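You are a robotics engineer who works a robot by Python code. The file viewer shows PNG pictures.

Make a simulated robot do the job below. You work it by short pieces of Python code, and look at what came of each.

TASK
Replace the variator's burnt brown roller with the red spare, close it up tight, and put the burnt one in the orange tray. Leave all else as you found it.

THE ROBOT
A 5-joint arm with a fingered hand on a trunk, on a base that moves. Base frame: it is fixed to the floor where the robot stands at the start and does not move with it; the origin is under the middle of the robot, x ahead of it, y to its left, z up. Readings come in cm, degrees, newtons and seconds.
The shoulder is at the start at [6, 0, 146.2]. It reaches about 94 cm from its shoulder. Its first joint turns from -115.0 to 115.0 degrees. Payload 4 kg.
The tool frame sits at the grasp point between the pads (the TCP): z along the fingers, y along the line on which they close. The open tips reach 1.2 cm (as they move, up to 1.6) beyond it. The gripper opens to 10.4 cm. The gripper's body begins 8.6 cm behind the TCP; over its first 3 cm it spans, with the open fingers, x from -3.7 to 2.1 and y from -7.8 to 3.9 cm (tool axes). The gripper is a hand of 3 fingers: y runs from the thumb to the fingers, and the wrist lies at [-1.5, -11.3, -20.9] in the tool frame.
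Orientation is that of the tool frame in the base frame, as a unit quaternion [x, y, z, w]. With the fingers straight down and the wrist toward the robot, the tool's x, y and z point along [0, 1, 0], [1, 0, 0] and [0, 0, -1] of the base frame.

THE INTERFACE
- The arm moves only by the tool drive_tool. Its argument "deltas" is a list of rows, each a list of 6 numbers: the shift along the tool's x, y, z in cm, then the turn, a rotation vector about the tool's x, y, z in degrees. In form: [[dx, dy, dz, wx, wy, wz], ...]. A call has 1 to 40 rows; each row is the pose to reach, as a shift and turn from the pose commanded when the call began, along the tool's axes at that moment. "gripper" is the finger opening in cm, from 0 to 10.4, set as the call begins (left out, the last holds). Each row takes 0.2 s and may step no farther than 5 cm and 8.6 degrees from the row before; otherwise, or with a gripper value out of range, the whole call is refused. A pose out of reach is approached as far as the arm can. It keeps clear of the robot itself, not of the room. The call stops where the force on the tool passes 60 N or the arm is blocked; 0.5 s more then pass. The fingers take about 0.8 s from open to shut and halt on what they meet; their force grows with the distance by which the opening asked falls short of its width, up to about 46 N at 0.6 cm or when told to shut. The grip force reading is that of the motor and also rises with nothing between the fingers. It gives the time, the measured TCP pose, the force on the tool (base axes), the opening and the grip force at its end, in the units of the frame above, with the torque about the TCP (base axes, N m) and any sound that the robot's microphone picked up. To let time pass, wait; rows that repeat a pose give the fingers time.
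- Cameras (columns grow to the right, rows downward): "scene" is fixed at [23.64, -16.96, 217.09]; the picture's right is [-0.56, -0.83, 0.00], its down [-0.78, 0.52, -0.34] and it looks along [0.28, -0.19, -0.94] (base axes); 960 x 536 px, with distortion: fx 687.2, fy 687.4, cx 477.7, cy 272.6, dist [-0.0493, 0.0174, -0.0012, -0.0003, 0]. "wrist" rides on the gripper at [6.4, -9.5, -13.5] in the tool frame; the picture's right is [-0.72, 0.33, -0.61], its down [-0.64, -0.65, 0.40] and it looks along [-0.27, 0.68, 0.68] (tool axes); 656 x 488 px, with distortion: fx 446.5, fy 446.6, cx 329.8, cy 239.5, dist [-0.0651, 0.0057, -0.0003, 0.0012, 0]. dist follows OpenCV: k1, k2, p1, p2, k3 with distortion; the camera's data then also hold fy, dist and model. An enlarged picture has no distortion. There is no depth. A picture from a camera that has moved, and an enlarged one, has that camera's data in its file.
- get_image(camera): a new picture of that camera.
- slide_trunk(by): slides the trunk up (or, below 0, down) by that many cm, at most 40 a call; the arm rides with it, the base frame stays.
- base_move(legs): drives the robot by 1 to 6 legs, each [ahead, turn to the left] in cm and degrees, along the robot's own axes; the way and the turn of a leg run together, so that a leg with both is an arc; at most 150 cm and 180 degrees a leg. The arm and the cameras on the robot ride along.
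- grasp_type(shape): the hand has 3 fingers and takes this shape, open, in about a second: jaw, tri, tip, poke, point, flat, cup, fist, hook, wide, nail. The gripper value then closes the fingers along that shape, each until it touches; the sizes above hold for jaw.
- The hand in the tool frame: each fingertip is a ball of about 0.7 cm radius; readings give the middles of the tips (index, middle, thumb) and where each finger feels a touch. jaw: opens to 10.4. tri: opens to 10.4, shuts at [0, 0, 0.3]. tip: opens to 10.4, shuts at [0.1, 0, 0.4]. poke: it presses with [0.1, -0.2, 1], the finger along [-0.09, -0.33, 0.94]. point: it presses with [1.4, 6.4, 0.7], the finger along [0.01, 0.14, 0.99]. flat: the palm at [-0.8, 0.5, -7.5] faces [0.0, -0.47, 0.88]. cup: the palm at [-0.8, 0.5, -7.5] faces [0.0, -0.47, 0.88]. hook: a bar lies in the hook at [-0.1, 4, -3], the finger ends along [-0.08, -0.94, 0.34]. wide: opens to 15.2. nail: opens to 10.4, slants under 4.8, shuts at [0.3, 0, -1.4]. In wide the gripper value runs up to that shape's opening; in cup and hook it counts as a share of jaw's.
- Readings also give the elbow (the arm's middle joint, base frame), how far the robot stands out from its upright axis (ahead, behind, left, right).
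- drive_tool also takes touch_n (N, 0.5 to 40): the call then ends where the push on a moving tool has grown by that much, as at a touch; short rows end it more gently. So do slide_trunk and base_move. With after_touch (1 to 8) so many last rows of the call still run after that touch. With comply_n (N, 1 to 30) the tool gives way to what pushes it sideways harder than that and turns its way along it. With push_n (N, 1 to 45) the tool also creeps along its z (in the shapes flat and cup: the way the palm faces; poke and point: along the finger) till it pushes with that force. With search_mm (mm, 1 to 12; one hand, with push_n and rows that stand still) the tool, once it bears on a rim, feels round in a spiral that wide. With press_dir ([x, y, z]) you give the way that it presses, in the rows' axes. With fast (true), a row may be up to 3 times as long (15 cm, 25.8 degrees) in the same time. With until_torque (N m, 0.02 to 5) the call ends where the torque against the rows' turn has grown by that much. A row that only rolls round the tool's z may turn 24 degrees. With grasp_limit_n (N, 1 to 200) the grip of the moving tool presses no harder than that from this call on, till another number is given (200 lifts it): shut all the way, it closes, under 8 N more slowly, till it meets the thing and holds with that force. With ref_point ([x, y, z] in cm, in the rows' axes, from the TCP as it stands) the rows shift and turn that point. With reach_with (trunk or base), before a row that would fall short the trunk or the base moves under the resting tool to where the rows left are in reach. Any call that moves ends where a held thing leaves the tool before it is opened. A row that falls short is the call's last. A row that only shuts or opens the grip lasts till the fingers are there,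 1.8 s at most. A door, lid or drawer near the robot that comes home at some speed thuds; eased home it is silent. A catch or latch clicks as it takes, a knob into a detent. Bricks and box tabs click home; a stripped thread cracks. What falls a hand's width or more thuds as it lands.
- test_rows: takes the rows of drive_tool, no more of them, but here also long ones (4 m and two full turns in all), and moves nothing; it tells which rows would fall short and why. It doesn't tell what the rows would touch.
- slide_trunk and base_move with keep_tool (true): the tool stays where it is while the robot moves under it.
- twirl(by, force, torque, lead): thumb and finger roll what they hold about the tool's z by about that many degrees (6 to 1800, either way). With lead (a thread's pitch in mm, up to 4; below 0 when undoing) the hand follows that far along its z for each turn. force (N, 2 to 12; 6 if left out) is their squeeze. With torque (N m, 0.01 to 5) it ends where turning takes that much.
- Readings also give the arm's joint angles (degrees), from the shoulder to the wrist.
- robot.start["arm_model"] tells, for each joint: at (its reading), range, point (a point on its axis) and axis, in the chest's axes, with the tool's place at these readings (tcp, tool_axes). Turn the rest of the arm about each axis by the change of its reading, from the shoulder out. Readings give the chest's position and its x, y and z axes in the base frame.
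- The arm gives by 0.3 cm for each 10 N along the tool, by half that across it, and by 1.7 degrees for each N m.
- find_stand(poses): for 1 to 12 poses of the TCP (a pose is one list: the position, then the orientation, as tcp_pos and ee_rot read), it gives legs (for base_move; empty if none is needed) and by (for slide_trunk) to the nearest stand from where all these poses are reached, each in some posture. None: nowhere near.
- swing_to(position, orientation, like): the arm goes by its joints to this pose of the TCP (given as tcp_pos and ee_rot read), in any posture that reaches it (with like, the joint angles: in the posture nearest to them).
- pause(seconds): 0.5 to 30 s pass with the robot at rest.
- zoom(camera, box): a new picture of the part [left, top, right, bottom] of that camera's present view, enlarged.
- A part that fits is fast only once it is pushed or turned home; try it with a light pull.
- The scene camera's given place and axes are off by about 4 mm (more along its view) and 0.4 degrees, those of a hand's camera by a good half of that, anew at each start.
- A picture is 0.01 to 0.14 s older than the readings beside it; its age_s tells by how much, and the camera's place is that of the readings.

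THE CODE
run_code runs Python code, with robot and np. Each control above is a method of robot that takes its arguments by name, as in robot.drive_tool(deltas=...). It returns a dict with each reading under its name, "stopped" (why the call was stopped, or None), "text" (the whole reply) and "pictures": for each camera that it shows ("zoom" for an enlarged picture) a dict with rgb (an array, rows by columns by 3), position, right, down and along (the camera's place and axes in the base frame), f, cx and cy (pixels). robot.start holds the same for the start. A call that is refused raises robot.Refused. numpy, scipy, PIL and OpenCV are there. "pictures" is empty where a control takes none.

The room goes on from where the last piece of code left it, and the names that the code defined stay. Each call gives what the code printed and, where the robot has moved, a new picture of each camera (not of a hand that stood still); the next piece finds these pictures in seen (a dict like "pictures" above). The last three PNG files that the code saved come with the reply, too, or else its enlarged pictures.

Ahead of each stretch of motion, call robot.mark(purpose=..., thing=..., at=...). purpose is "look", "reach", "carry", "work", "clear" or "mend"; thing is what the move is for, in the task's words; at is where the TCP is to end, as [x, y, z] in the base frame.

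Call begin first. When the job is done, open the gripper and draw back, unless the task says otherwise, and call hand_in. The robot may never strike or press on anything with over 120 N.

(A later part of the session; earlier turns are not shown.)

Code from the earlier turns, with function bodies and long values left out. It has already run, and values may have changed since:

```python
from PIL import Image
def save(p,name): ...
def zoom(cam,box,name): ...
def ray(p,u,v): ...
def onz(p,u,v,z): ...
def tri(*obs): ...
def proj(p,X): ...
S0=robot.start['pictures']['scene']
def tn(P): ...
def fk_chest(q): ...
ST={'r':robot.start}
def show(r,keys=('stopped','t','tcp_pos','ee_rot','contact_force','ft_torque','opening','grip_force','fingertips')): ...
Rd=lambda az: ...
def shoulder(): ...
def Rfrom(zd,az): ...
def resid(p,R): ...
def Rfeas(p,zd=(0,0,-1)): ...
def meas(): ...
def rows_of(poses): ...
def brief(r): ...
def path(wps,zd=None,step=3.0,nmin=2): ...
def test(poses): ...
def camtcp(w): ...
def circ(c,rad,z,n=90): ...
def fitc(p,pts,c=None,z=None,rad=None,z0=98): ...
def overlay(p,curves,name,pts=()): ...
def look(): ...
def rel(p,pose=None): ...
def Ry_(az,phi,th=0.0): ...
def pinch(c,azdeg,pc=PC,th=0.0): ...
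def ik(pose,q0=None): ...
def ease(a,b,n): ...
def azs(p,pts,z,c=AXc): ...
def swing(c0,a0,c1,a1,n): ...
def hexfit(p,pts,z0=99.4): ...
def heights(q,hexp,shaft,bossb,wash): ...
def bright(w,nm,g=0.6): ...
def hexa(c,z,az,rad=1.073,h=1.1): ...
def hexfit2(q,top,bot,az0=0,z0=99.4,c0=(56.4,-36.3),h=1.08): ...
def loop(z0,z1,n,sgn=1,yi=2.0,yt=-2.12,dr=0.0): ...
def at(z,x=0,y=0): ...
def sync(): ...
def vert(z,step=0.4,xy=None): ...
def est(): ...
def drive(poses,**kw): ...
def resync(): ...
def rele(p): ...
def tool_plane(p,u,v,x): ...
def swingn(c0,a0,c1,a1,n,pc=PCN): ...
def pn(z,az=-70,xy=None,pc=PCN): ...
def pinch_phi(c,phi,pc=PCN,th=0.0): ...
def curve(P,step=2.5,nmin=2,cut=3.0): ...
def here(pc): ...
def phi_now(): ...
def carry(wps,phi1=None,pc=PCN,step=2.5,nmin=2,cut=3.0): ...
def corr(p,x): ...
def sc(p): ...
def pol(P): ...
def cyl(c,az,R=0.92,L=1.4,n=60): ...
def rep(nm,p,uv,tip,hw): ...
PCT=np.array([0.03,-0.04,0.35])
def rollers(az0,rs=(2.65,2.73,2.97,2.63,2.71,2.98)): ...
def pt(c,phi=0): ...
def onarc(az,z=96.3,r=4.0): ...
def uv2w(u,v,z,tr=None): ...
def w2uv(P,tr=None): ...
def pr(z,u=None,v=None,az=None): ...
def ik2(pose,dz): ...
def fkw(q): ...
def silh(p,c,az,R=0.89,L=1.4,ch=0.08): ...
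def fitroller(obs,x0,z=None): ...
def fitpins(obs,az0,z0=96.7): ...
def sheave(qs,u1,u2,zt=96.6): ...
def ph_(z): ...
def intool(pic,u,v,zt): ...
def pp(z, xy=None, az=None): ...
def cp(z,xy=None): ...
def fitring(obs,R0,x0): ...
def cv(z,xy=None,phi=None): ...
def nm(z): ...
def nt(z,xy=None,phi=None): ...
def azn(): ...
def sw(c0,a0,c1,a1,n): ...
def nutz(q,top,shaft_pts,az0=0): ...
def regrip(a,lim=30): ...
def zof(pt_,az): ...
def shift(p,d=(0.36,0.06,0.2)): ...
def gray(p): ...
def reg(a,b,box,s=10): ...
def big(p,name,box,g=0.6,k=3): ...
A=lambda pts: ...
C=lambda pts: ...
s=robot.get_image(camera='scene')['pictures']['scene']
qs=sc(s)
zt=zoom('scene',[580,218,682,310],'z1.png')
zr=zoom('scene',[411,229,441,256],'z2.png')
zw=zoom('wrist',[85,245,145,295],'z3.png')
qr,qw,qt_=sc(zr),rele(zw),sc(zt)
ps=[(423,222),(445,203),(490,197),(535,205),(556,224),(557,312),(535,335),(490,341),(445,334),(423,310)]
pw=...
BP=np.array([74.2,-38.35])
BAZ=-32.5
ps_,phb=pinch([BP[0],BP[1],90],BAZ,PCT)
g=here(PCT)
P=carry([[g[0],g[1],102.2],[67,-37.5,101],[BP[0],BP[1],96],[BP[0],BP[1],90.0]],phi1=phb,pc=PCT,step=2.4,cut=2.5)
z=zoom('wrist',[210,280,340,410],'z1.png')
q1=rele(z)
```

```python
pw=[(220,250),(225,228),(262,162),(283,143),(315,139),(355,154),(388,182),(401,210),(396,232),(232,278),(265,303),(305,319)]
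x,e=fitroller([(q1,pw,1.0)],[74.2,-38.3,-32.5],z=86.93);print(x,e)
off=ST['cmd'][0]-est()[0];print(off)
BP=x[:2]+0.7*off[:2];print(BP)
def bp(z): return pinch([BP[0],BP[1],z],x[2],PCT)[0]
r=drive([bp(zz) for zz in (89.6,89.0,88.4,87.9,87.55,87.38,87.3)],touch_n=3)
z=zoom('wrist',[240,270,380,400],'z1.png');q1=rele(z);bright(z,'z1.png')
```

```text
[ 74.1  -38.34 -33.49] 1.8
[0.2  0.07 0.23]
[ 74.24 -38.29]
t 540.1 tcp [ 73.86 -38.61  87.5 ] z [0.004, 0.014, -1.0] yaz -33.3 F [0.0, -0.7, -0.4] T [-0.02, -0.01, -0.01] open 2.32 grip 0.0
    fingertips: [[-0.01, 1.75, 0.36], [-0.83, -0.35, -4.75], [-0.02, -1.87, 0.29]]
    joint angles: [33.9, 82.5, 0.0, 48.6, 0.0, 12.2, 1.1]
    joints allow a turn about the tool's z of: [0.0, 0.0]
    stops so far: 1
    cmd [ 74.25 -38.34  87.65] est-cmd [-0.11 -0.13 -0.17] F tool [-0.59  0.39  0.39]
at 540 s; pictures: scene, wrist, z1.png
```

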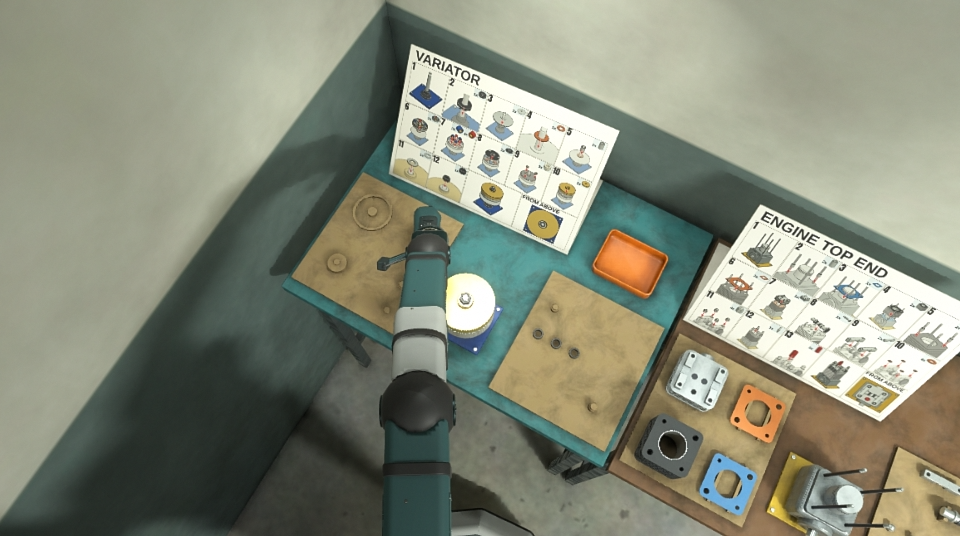

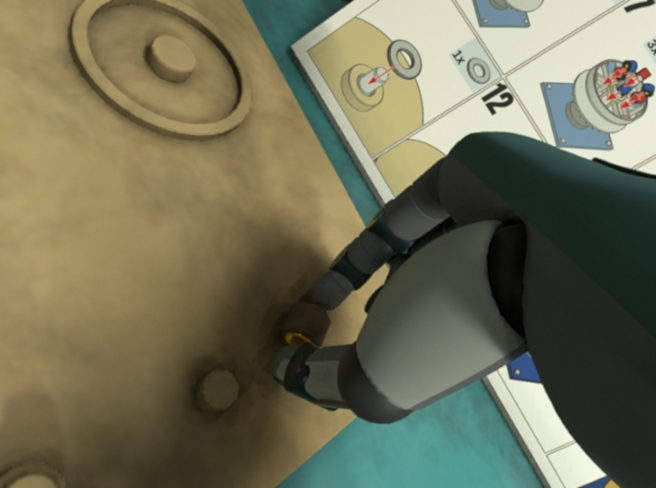

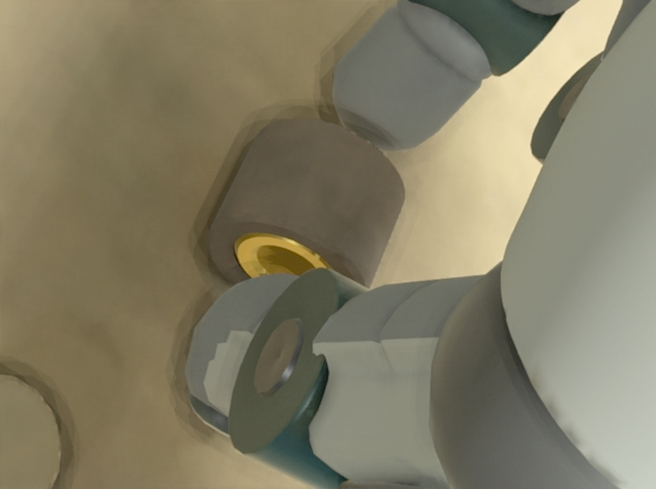

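```python
r=drive([ST['cmd']],gripper=0,grasp_limit_n=10)
if r['grip_force']<7: r=drive([ST['cmd']]*3)
TC=np.array([47.0,-69.6])
for th in (0,10,20,-10,-20):
    ps_=pinch_phi([TC[0],TC[1],86.6],0,PCT,th=th)
    print(th,np.round(ps_[1][:,2],2),robot.test_rows(deltas=rows_of([ps_]))['text'].split('\n')[0][:200])
```

```text
t 541.2 tcp [ 73.87 -38.62  87.53] z [0.004, 0.014, -1.0] yaz -33.3 F [-1.2, -0.3, -0.8] T [0.01, 0.02, -0.03] open 1.31 grip 9.8
    mean force: [-0.09, 0.05, 0.31]
    fingertips: [[0.11, 1.08, 0.4], [-0.86, -0.24, -4.87], [-0.02, -1.26, 0.2]]
    touch: [[0.03, 0.58, 0.4], -, [0.16, -0.81, 0.24]]
    joint angles: [33.9, 82.4, 0.0, 48.6, 0.0, 12.2, 1.1]
    joints allow a turn about the tool's z of: [0.0, 0.0]
    stops so far: 1
    cmd [ 74.25 -38.34  87.65] est-cmd [-0.05 -0.17 -0.04] F tool [-0.   -0.1  -0.31]
0 [ 0.  0. -1.] would fall short: row 1 (row 1: the arm is stretched; short by 2.1 cm and 1.0 degrees; the last pose is in reach with the trunk moved by -5.0 cm; with reach_with the robot looks for a place from which
10 [-0.08  0.16 -0.98] would fall short: row 1 (row 1: the arm is stretched; short by 10.5 cm and 8.0 degrees; no clear posture reaches the last pose from here; with reach_with the robot looks for a place from which the row
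20 [-0.15  0.31 -0.94] would fall short: row 1 (row 1: the arm is stretched; short by 18.5 cm and 16.0 degrees; no clear posture reaches the last pose from here; with reach_with the robot looks for a place from which the ro
-10 [ 0.08 -0.16 -0.98] every row is in reach
-20 [ 0.15 -0.31 -0.94] every row is in reach
at 541 s; pictures: scene, wrist
```

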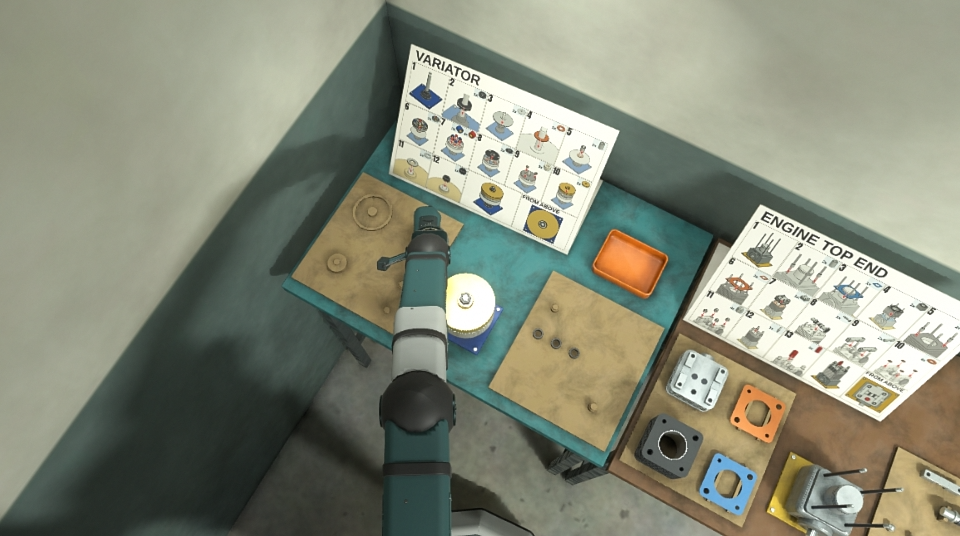

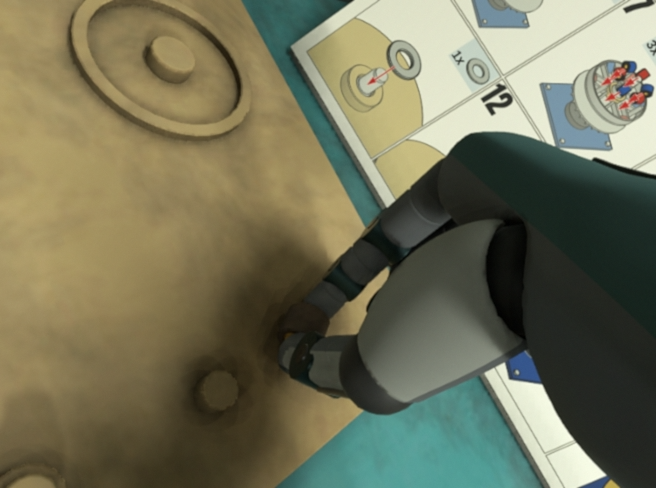

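```python
TC=np.array([47.1,-69.8]);TH=-8
def tp(z): return pinch_phi([TC[0],TC[1],z],0,PCT,th=TH)
robot.mark(purpose='carry',thing='burnt roller',at=tp(86.6)[0].tolist())
g=here(PCT);p0=phi_now()
P=[pinch_phi(c,p0*(1-u),PCT,th=TH*u) for c,u in curve([g,[g[0],g[1],93],[65,-44.5,96.5],[52,-57,96.5],[TC[0],TC[1],94],[TC[0],TC[1],89.0]],2.6,2,3.0)]
for p,R in P: c=p+R@PCT;print(np.round(c,1),pol(c)[0],end=' | ')
t=robot.test_rows(deltas=rows_of(P+[tp(86.3)]))['text'];print(t)
if t.startswith('every'):
    r=drive(P)
```

```text
[ 74.2 -38.3  87.5] 17.87 | [ 74.2 -38.3  88. ] 17.87 | [ 74.2 -38.3  88.7] 17.87 | [ 74.2 -38.3  89.8] 17.84 | [ 74.  -38.4  91.1] 17.67 | [ 73.4 -38.9  92.4] 17.07 | [ 72.2 -39.7  93.5] 16.06 | [ 70.7 -40.6  94.3] 14.9 | [ 69.1 -41.8  94.9] 13.73 | [ 67.3 -43.   95.5] 12.75 | [ 65.5 -44.4  96. ] 12.13 | [ 63.6 -46.   96.3] 12.04 | [ 61.8 -47.7  96.4] 12.54 | [ 59.9 -49.4  96.5] 13.56 | [ 58.  -51.2  96.5] 14.99 | [ 56.2 -53.   96.5] 16.74 | [ 54.5 -54.9  96.4] 18.73 | [ 52.9 -56.9  96.3] 20.89 | [ 51.6 -58.9  96. ] 23.16 | [ 50.5 -61.   95.7] 25.42 | [ 49.7 -63.1  95.3] 27.6 | [ 48.9 -65.   94.9] 29.65 | [ 48.3 -66.7  94.4] 31.52 | [ 47.7 -68.2  93.8] 33.14 | [ 47.3 -69.3  92.7] 34.28 | [ 47.1 -69.7  91.5] 34.72 | [ 47.1 -69.8  90.4] 34.79 | [ 47.1 -69.8  89.7] 34.79 | [ 47.1 -69.8  89.2] 34.79 | [ 47.1 -69.8  89. ] 34.79 | every row is in reach
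fingertips at the last pose, as now bent (base frame): [[47.3, -70.9, 86.2], [45.4, -69.3, 91.2], [46.1, -68.8, 86.0]]
t 547.6 tcp [ 46.52 -69.9   89.21] z [0.059, -0.119, -0.991] yaz -63.5 F [0.2, -0.1, 0.2] T [0.0, 0.03, -0.01] open 1.16 grip 9.5
    fingertips: [[0.11, 1.08, 0.4], [-0.79, -0.28, -5.87], [0.1, -1.36, 0.27]]
    touch: [[0.08, 0.71, 0.43], -, [0.09, -0.64, 0.26]]
    joint angles: [65.0, 87.1, 0.0, 38.8, 0.0, 9.4, 0.0]
    joints allow a turn about the tool's z of: [0.0, 0.0]
    stops so far: 1
    cmd [ 47.07 -69.81  89.35] est-cmd [-0.16 -0.06 -0.13] F tool [ 0.13  0.2  -0.17]
at 548 s; pictures: scene, wrist
```

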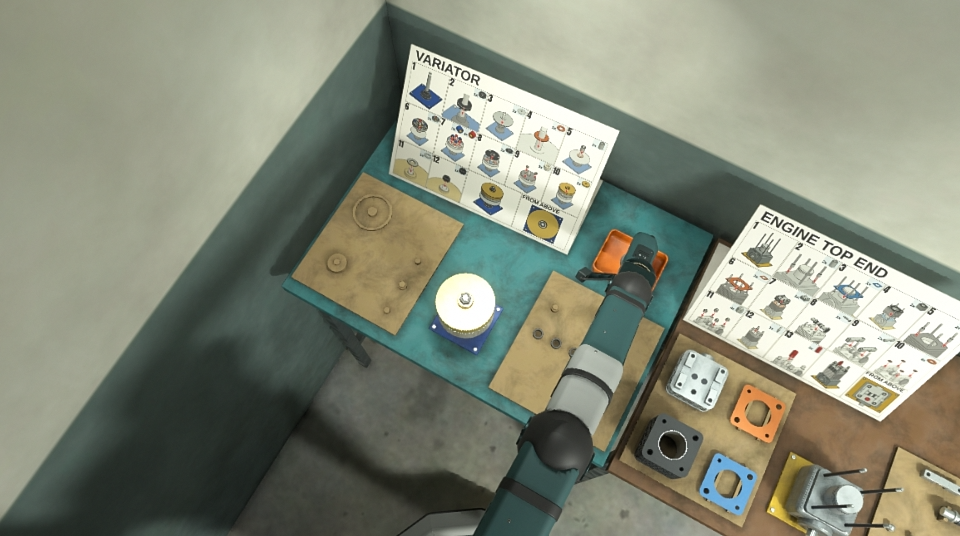

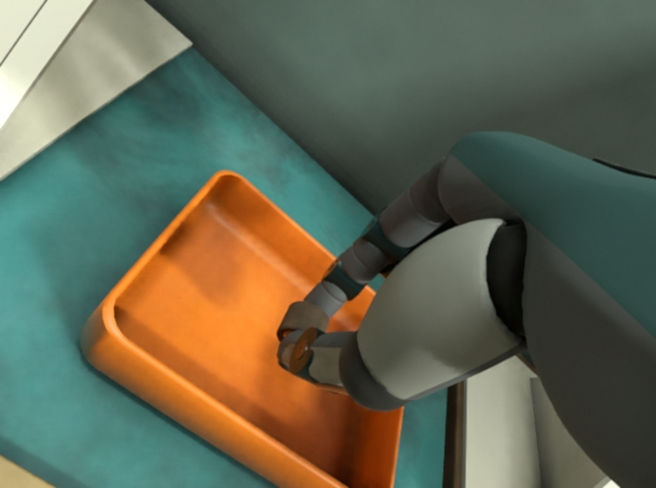

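```python
r=drive([tp(zz) for zz in (88.5,88.0,87.6,87.25,87.0,86.8,86.6,86.4,86.2)],touch_n=2.5)
print(here(PCT))
```

```text
t 549.7 tcp [ 46.71 -69.99  87.04] z [0.061, -0.121, -0.991] yaz -63.5 F [0.0, 0.2, 0.4] T [0.01, 0.03, -0.02] open 1.2 grip 10.0
    fingertips: [[0.11, 1.08, 0.4], [-0.79, -0.28, -5.87], [0.09, -1.2, 0.1]]
    touch: [[0.12, 0.69, 0.31], -, [0.12, -0.74, 0.28]]
    joint angles: [65.0, 91.4, 0.0, 33.5, 0.0, 10.3, 0.1]
    joints allow a turn about the tool's z of: [0.0, 0.0]
    stops so far: 1
    stopped in row 8: the force on the tool changed by as much as was asked; the commanded pose now lies on the row's line, as far along as the tool got
    cmd [ 47.07 -69.81  87.24] est-cmd [-0.11 -0.14  0.  ] F tool [ 0.09 -0.12 -0.42]
[ 47.1  -69.8   86.89]
at 550 s; pictures: scene, wrist
```

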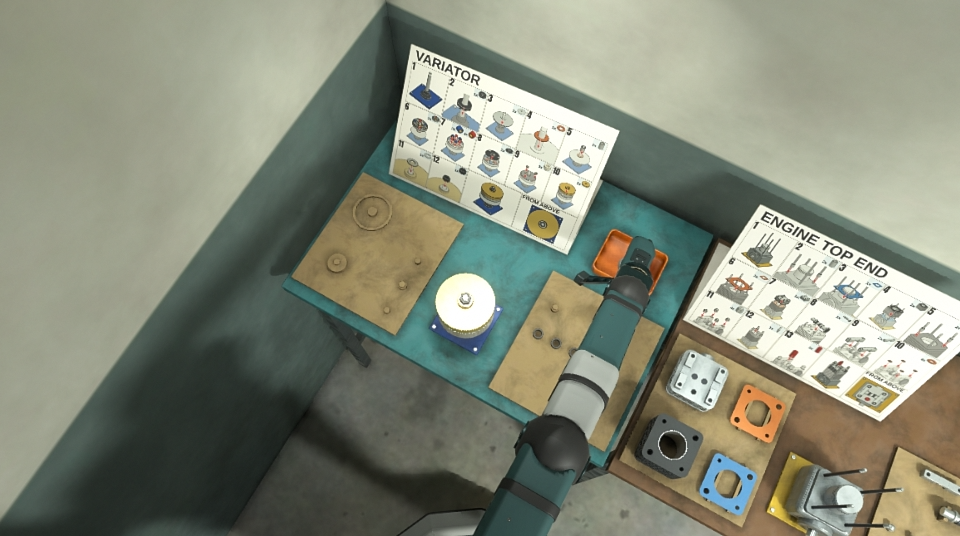

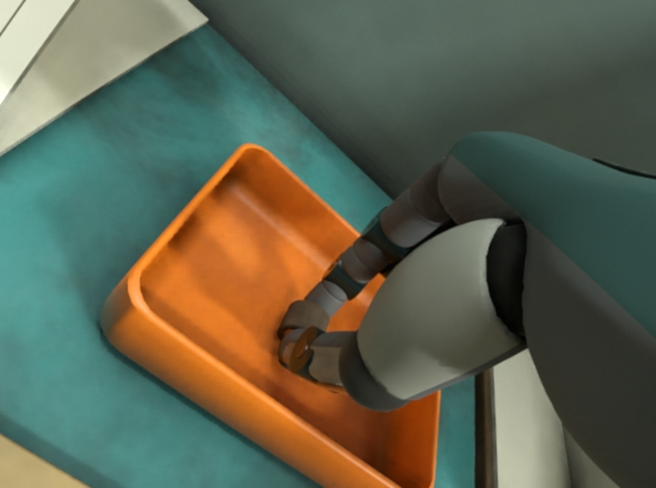

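```python
END=np.array([35.0,-47.0,108.0])
robot.mark(purpose='clear',thing='burnt roller',at=pt(END)[0].tolist())
r=drive([ST['cmd']],gripper=2.2)
if r['opening']<1.9: r=drive([ST['cmd']]*2)
r=drive([tp(zz) for zz in (87.2,87.8,88.7,89.8,91.0)])
g=here(PCT)
P=[pinch_phi(c,0,PCT,th=TH*(1-u)) for c,u in curve([g,[g[0],g[1],97],END],3.0,2,3.0)]
r=drive(P,gripper=8.0)
zt=zoom('scene',[580,218,682,310],'z1.png')
zs=zoom('scene',[425,265,510,355],'z2.png')
```

```text
t 551.0 tcp [ 46.53 -69.95  86.92] z [0.059, -0.121, -0.991] yaz -63.6 F [1.2, 0.7, 0.2] T [-0.03, -0.02, 0.0] open 2.1 grip 0.0
    mean force: [-0.05, 0.38, 0.26]
    fingertips: [[0.07, 1.8, 0.41], [-0.84, -0.52, -5.09], [-0.02, -1.96, 0.3]]
    joint angles: [65.0, 91.1, 0.0, 34.2, 0.0, 9.9, 0.0]
    joints allow a turn about the tool's z of: [0.0, 0.0]
    stops so far: 1
    cmd [ 47.07 -69.81  87.24] est-cmd [-0.16 -0.05 -0.04] F tool [ 0.13 -0.32 -0.31]
t 552.4 tcp [ 46.53 -70.06  91.13] z [0.059, -0.121, -0.991] yaz -63.6 F [0.3, 0.6, 0.4] T [0.0, 0.02, -0.01] open 2.01 grip 0.2
    fingertips: [[0.03, 1.72, 0.37], [-0.77, -0.35, -4.81], [-0.02, -1.96, 0.3]]
    joint angles: [65.0, 83.6, 0.0, 42.5, 0.0, 9.1, 0.0]
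    joints allow a turn about the tool's z of: [0.0, 0.0]
    stops so far: 1
    cmd [ 47.07 -69.81  91.35] est-cmd [-0.15 -0.08 -0.13] F tool [ 0.54 -0.34 -0.45]
t 556.2 tcp [ 34.56 -47.17 108.07] z [0.001, -0.004, -1.0] yaz -64.2 F [-0.4, 0.7, 0.3] T [0.0, 0.0, 0.03] open 7.98 grip 0.0
    fingertips: [[-0.04, 4.7, 0.43], [-0.77, -0.35, -4.81], [0.0, -4.8, 0.26]]
    joint angles: [65.8, 27.8, 0.0, 118.4, 0.0, -3.5, -0.2]
    joints allow a turn about the tool's z of: [0.0, 0.0]
    stops so far: 1
    cmd [ 34.99 -47.05 108.35] est-cmd [-0.15 -0.21 -0.11] F tool [-0.05 -0.8  -0.3 ]
at 556 s; pictures: scene, wrist, z1.png, z2.png
```

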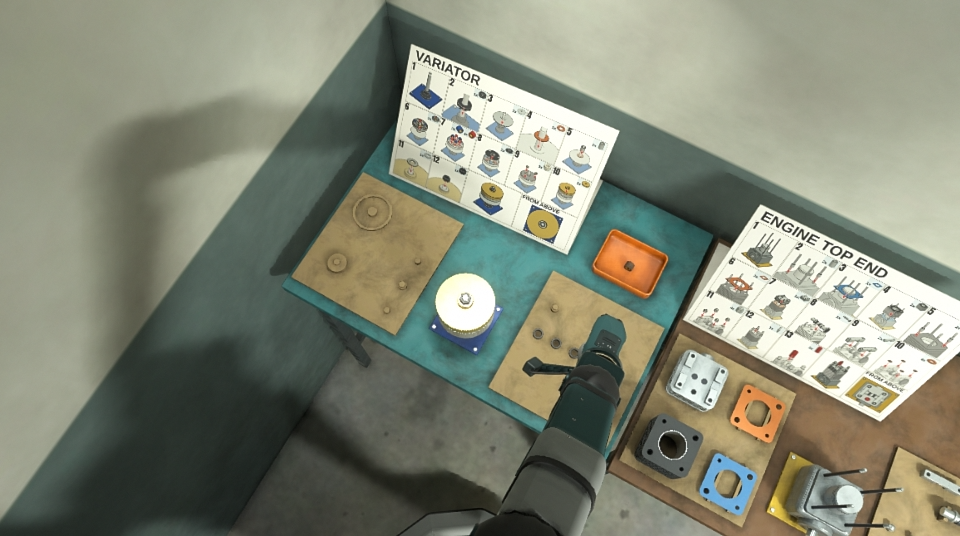

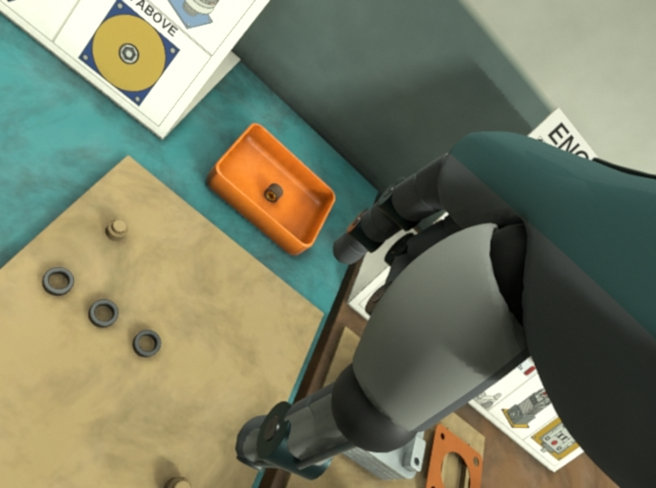

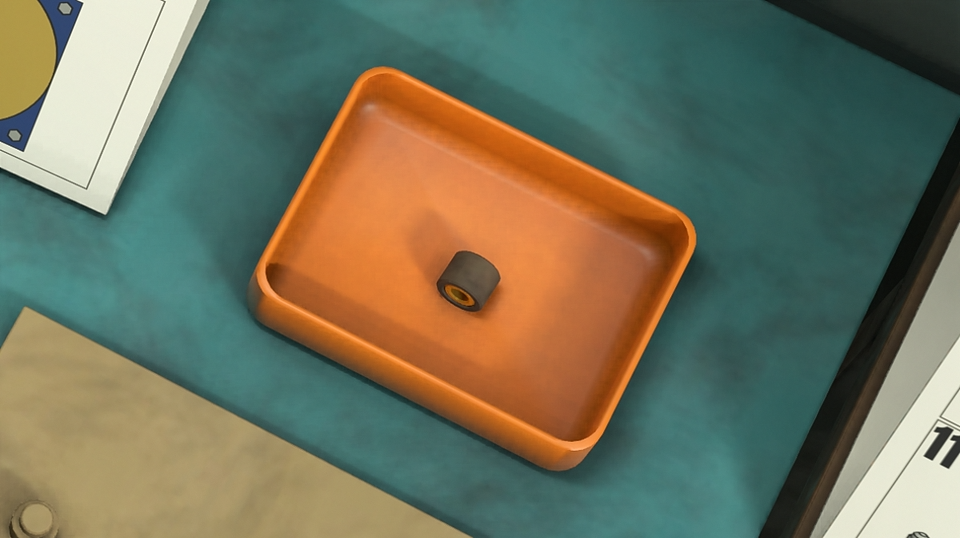

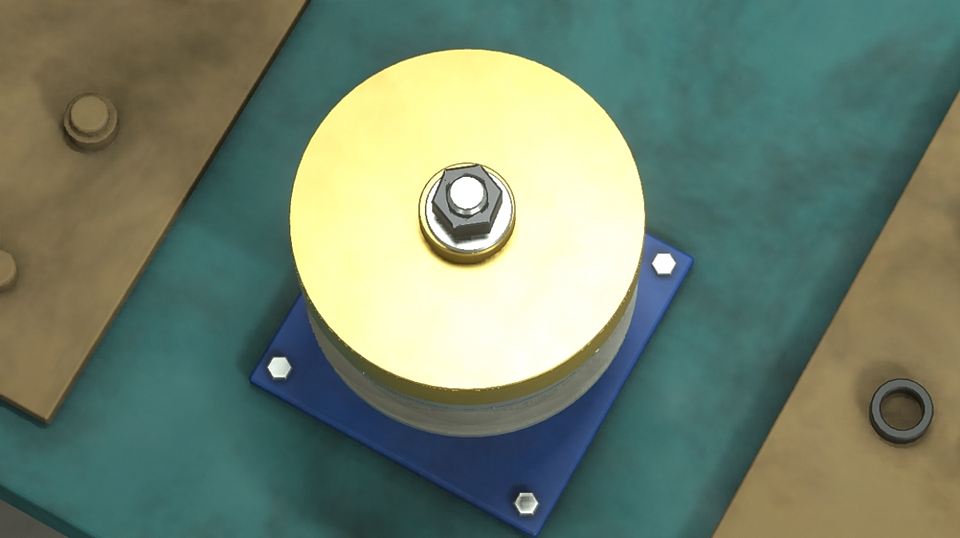

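```python
s=robot.get_image(camera='scene')['pictures']['scene']
a=np.array(S0['rgb']).astype(np.uint8)[130:536,260:960];b=np.array(s['rgb']).astype(np.uint8)[130:536,260:960]
Image.fromarray(np.vstack([a,b])).resize((1050,1218),Image.BICUBIC).save('cmp.png')
```

```text
at 556 s; pictures: cmp.png
```

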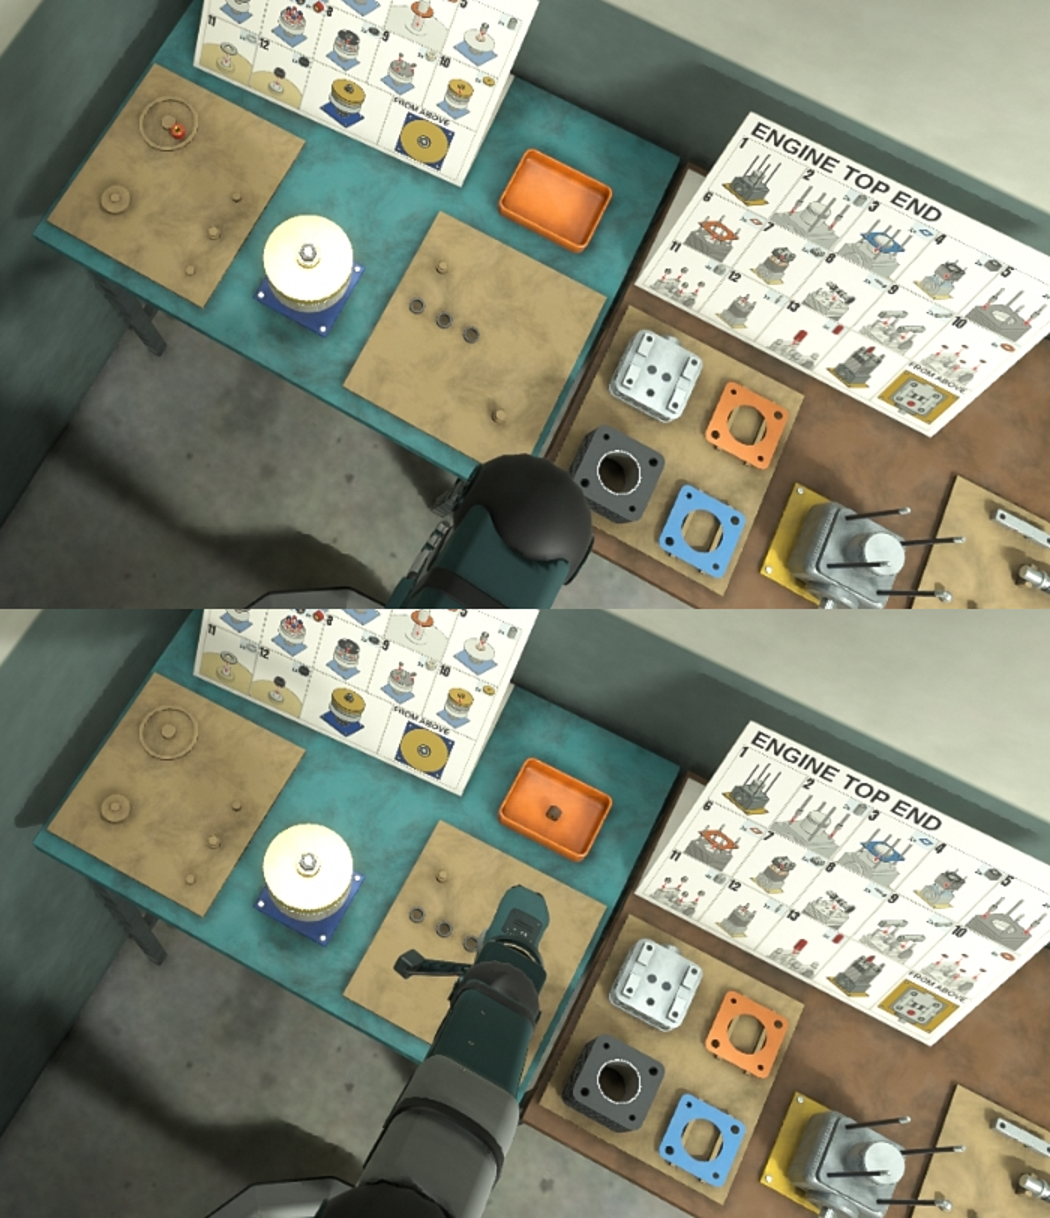

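Request:
hand_in()

```text
Handed in.
```

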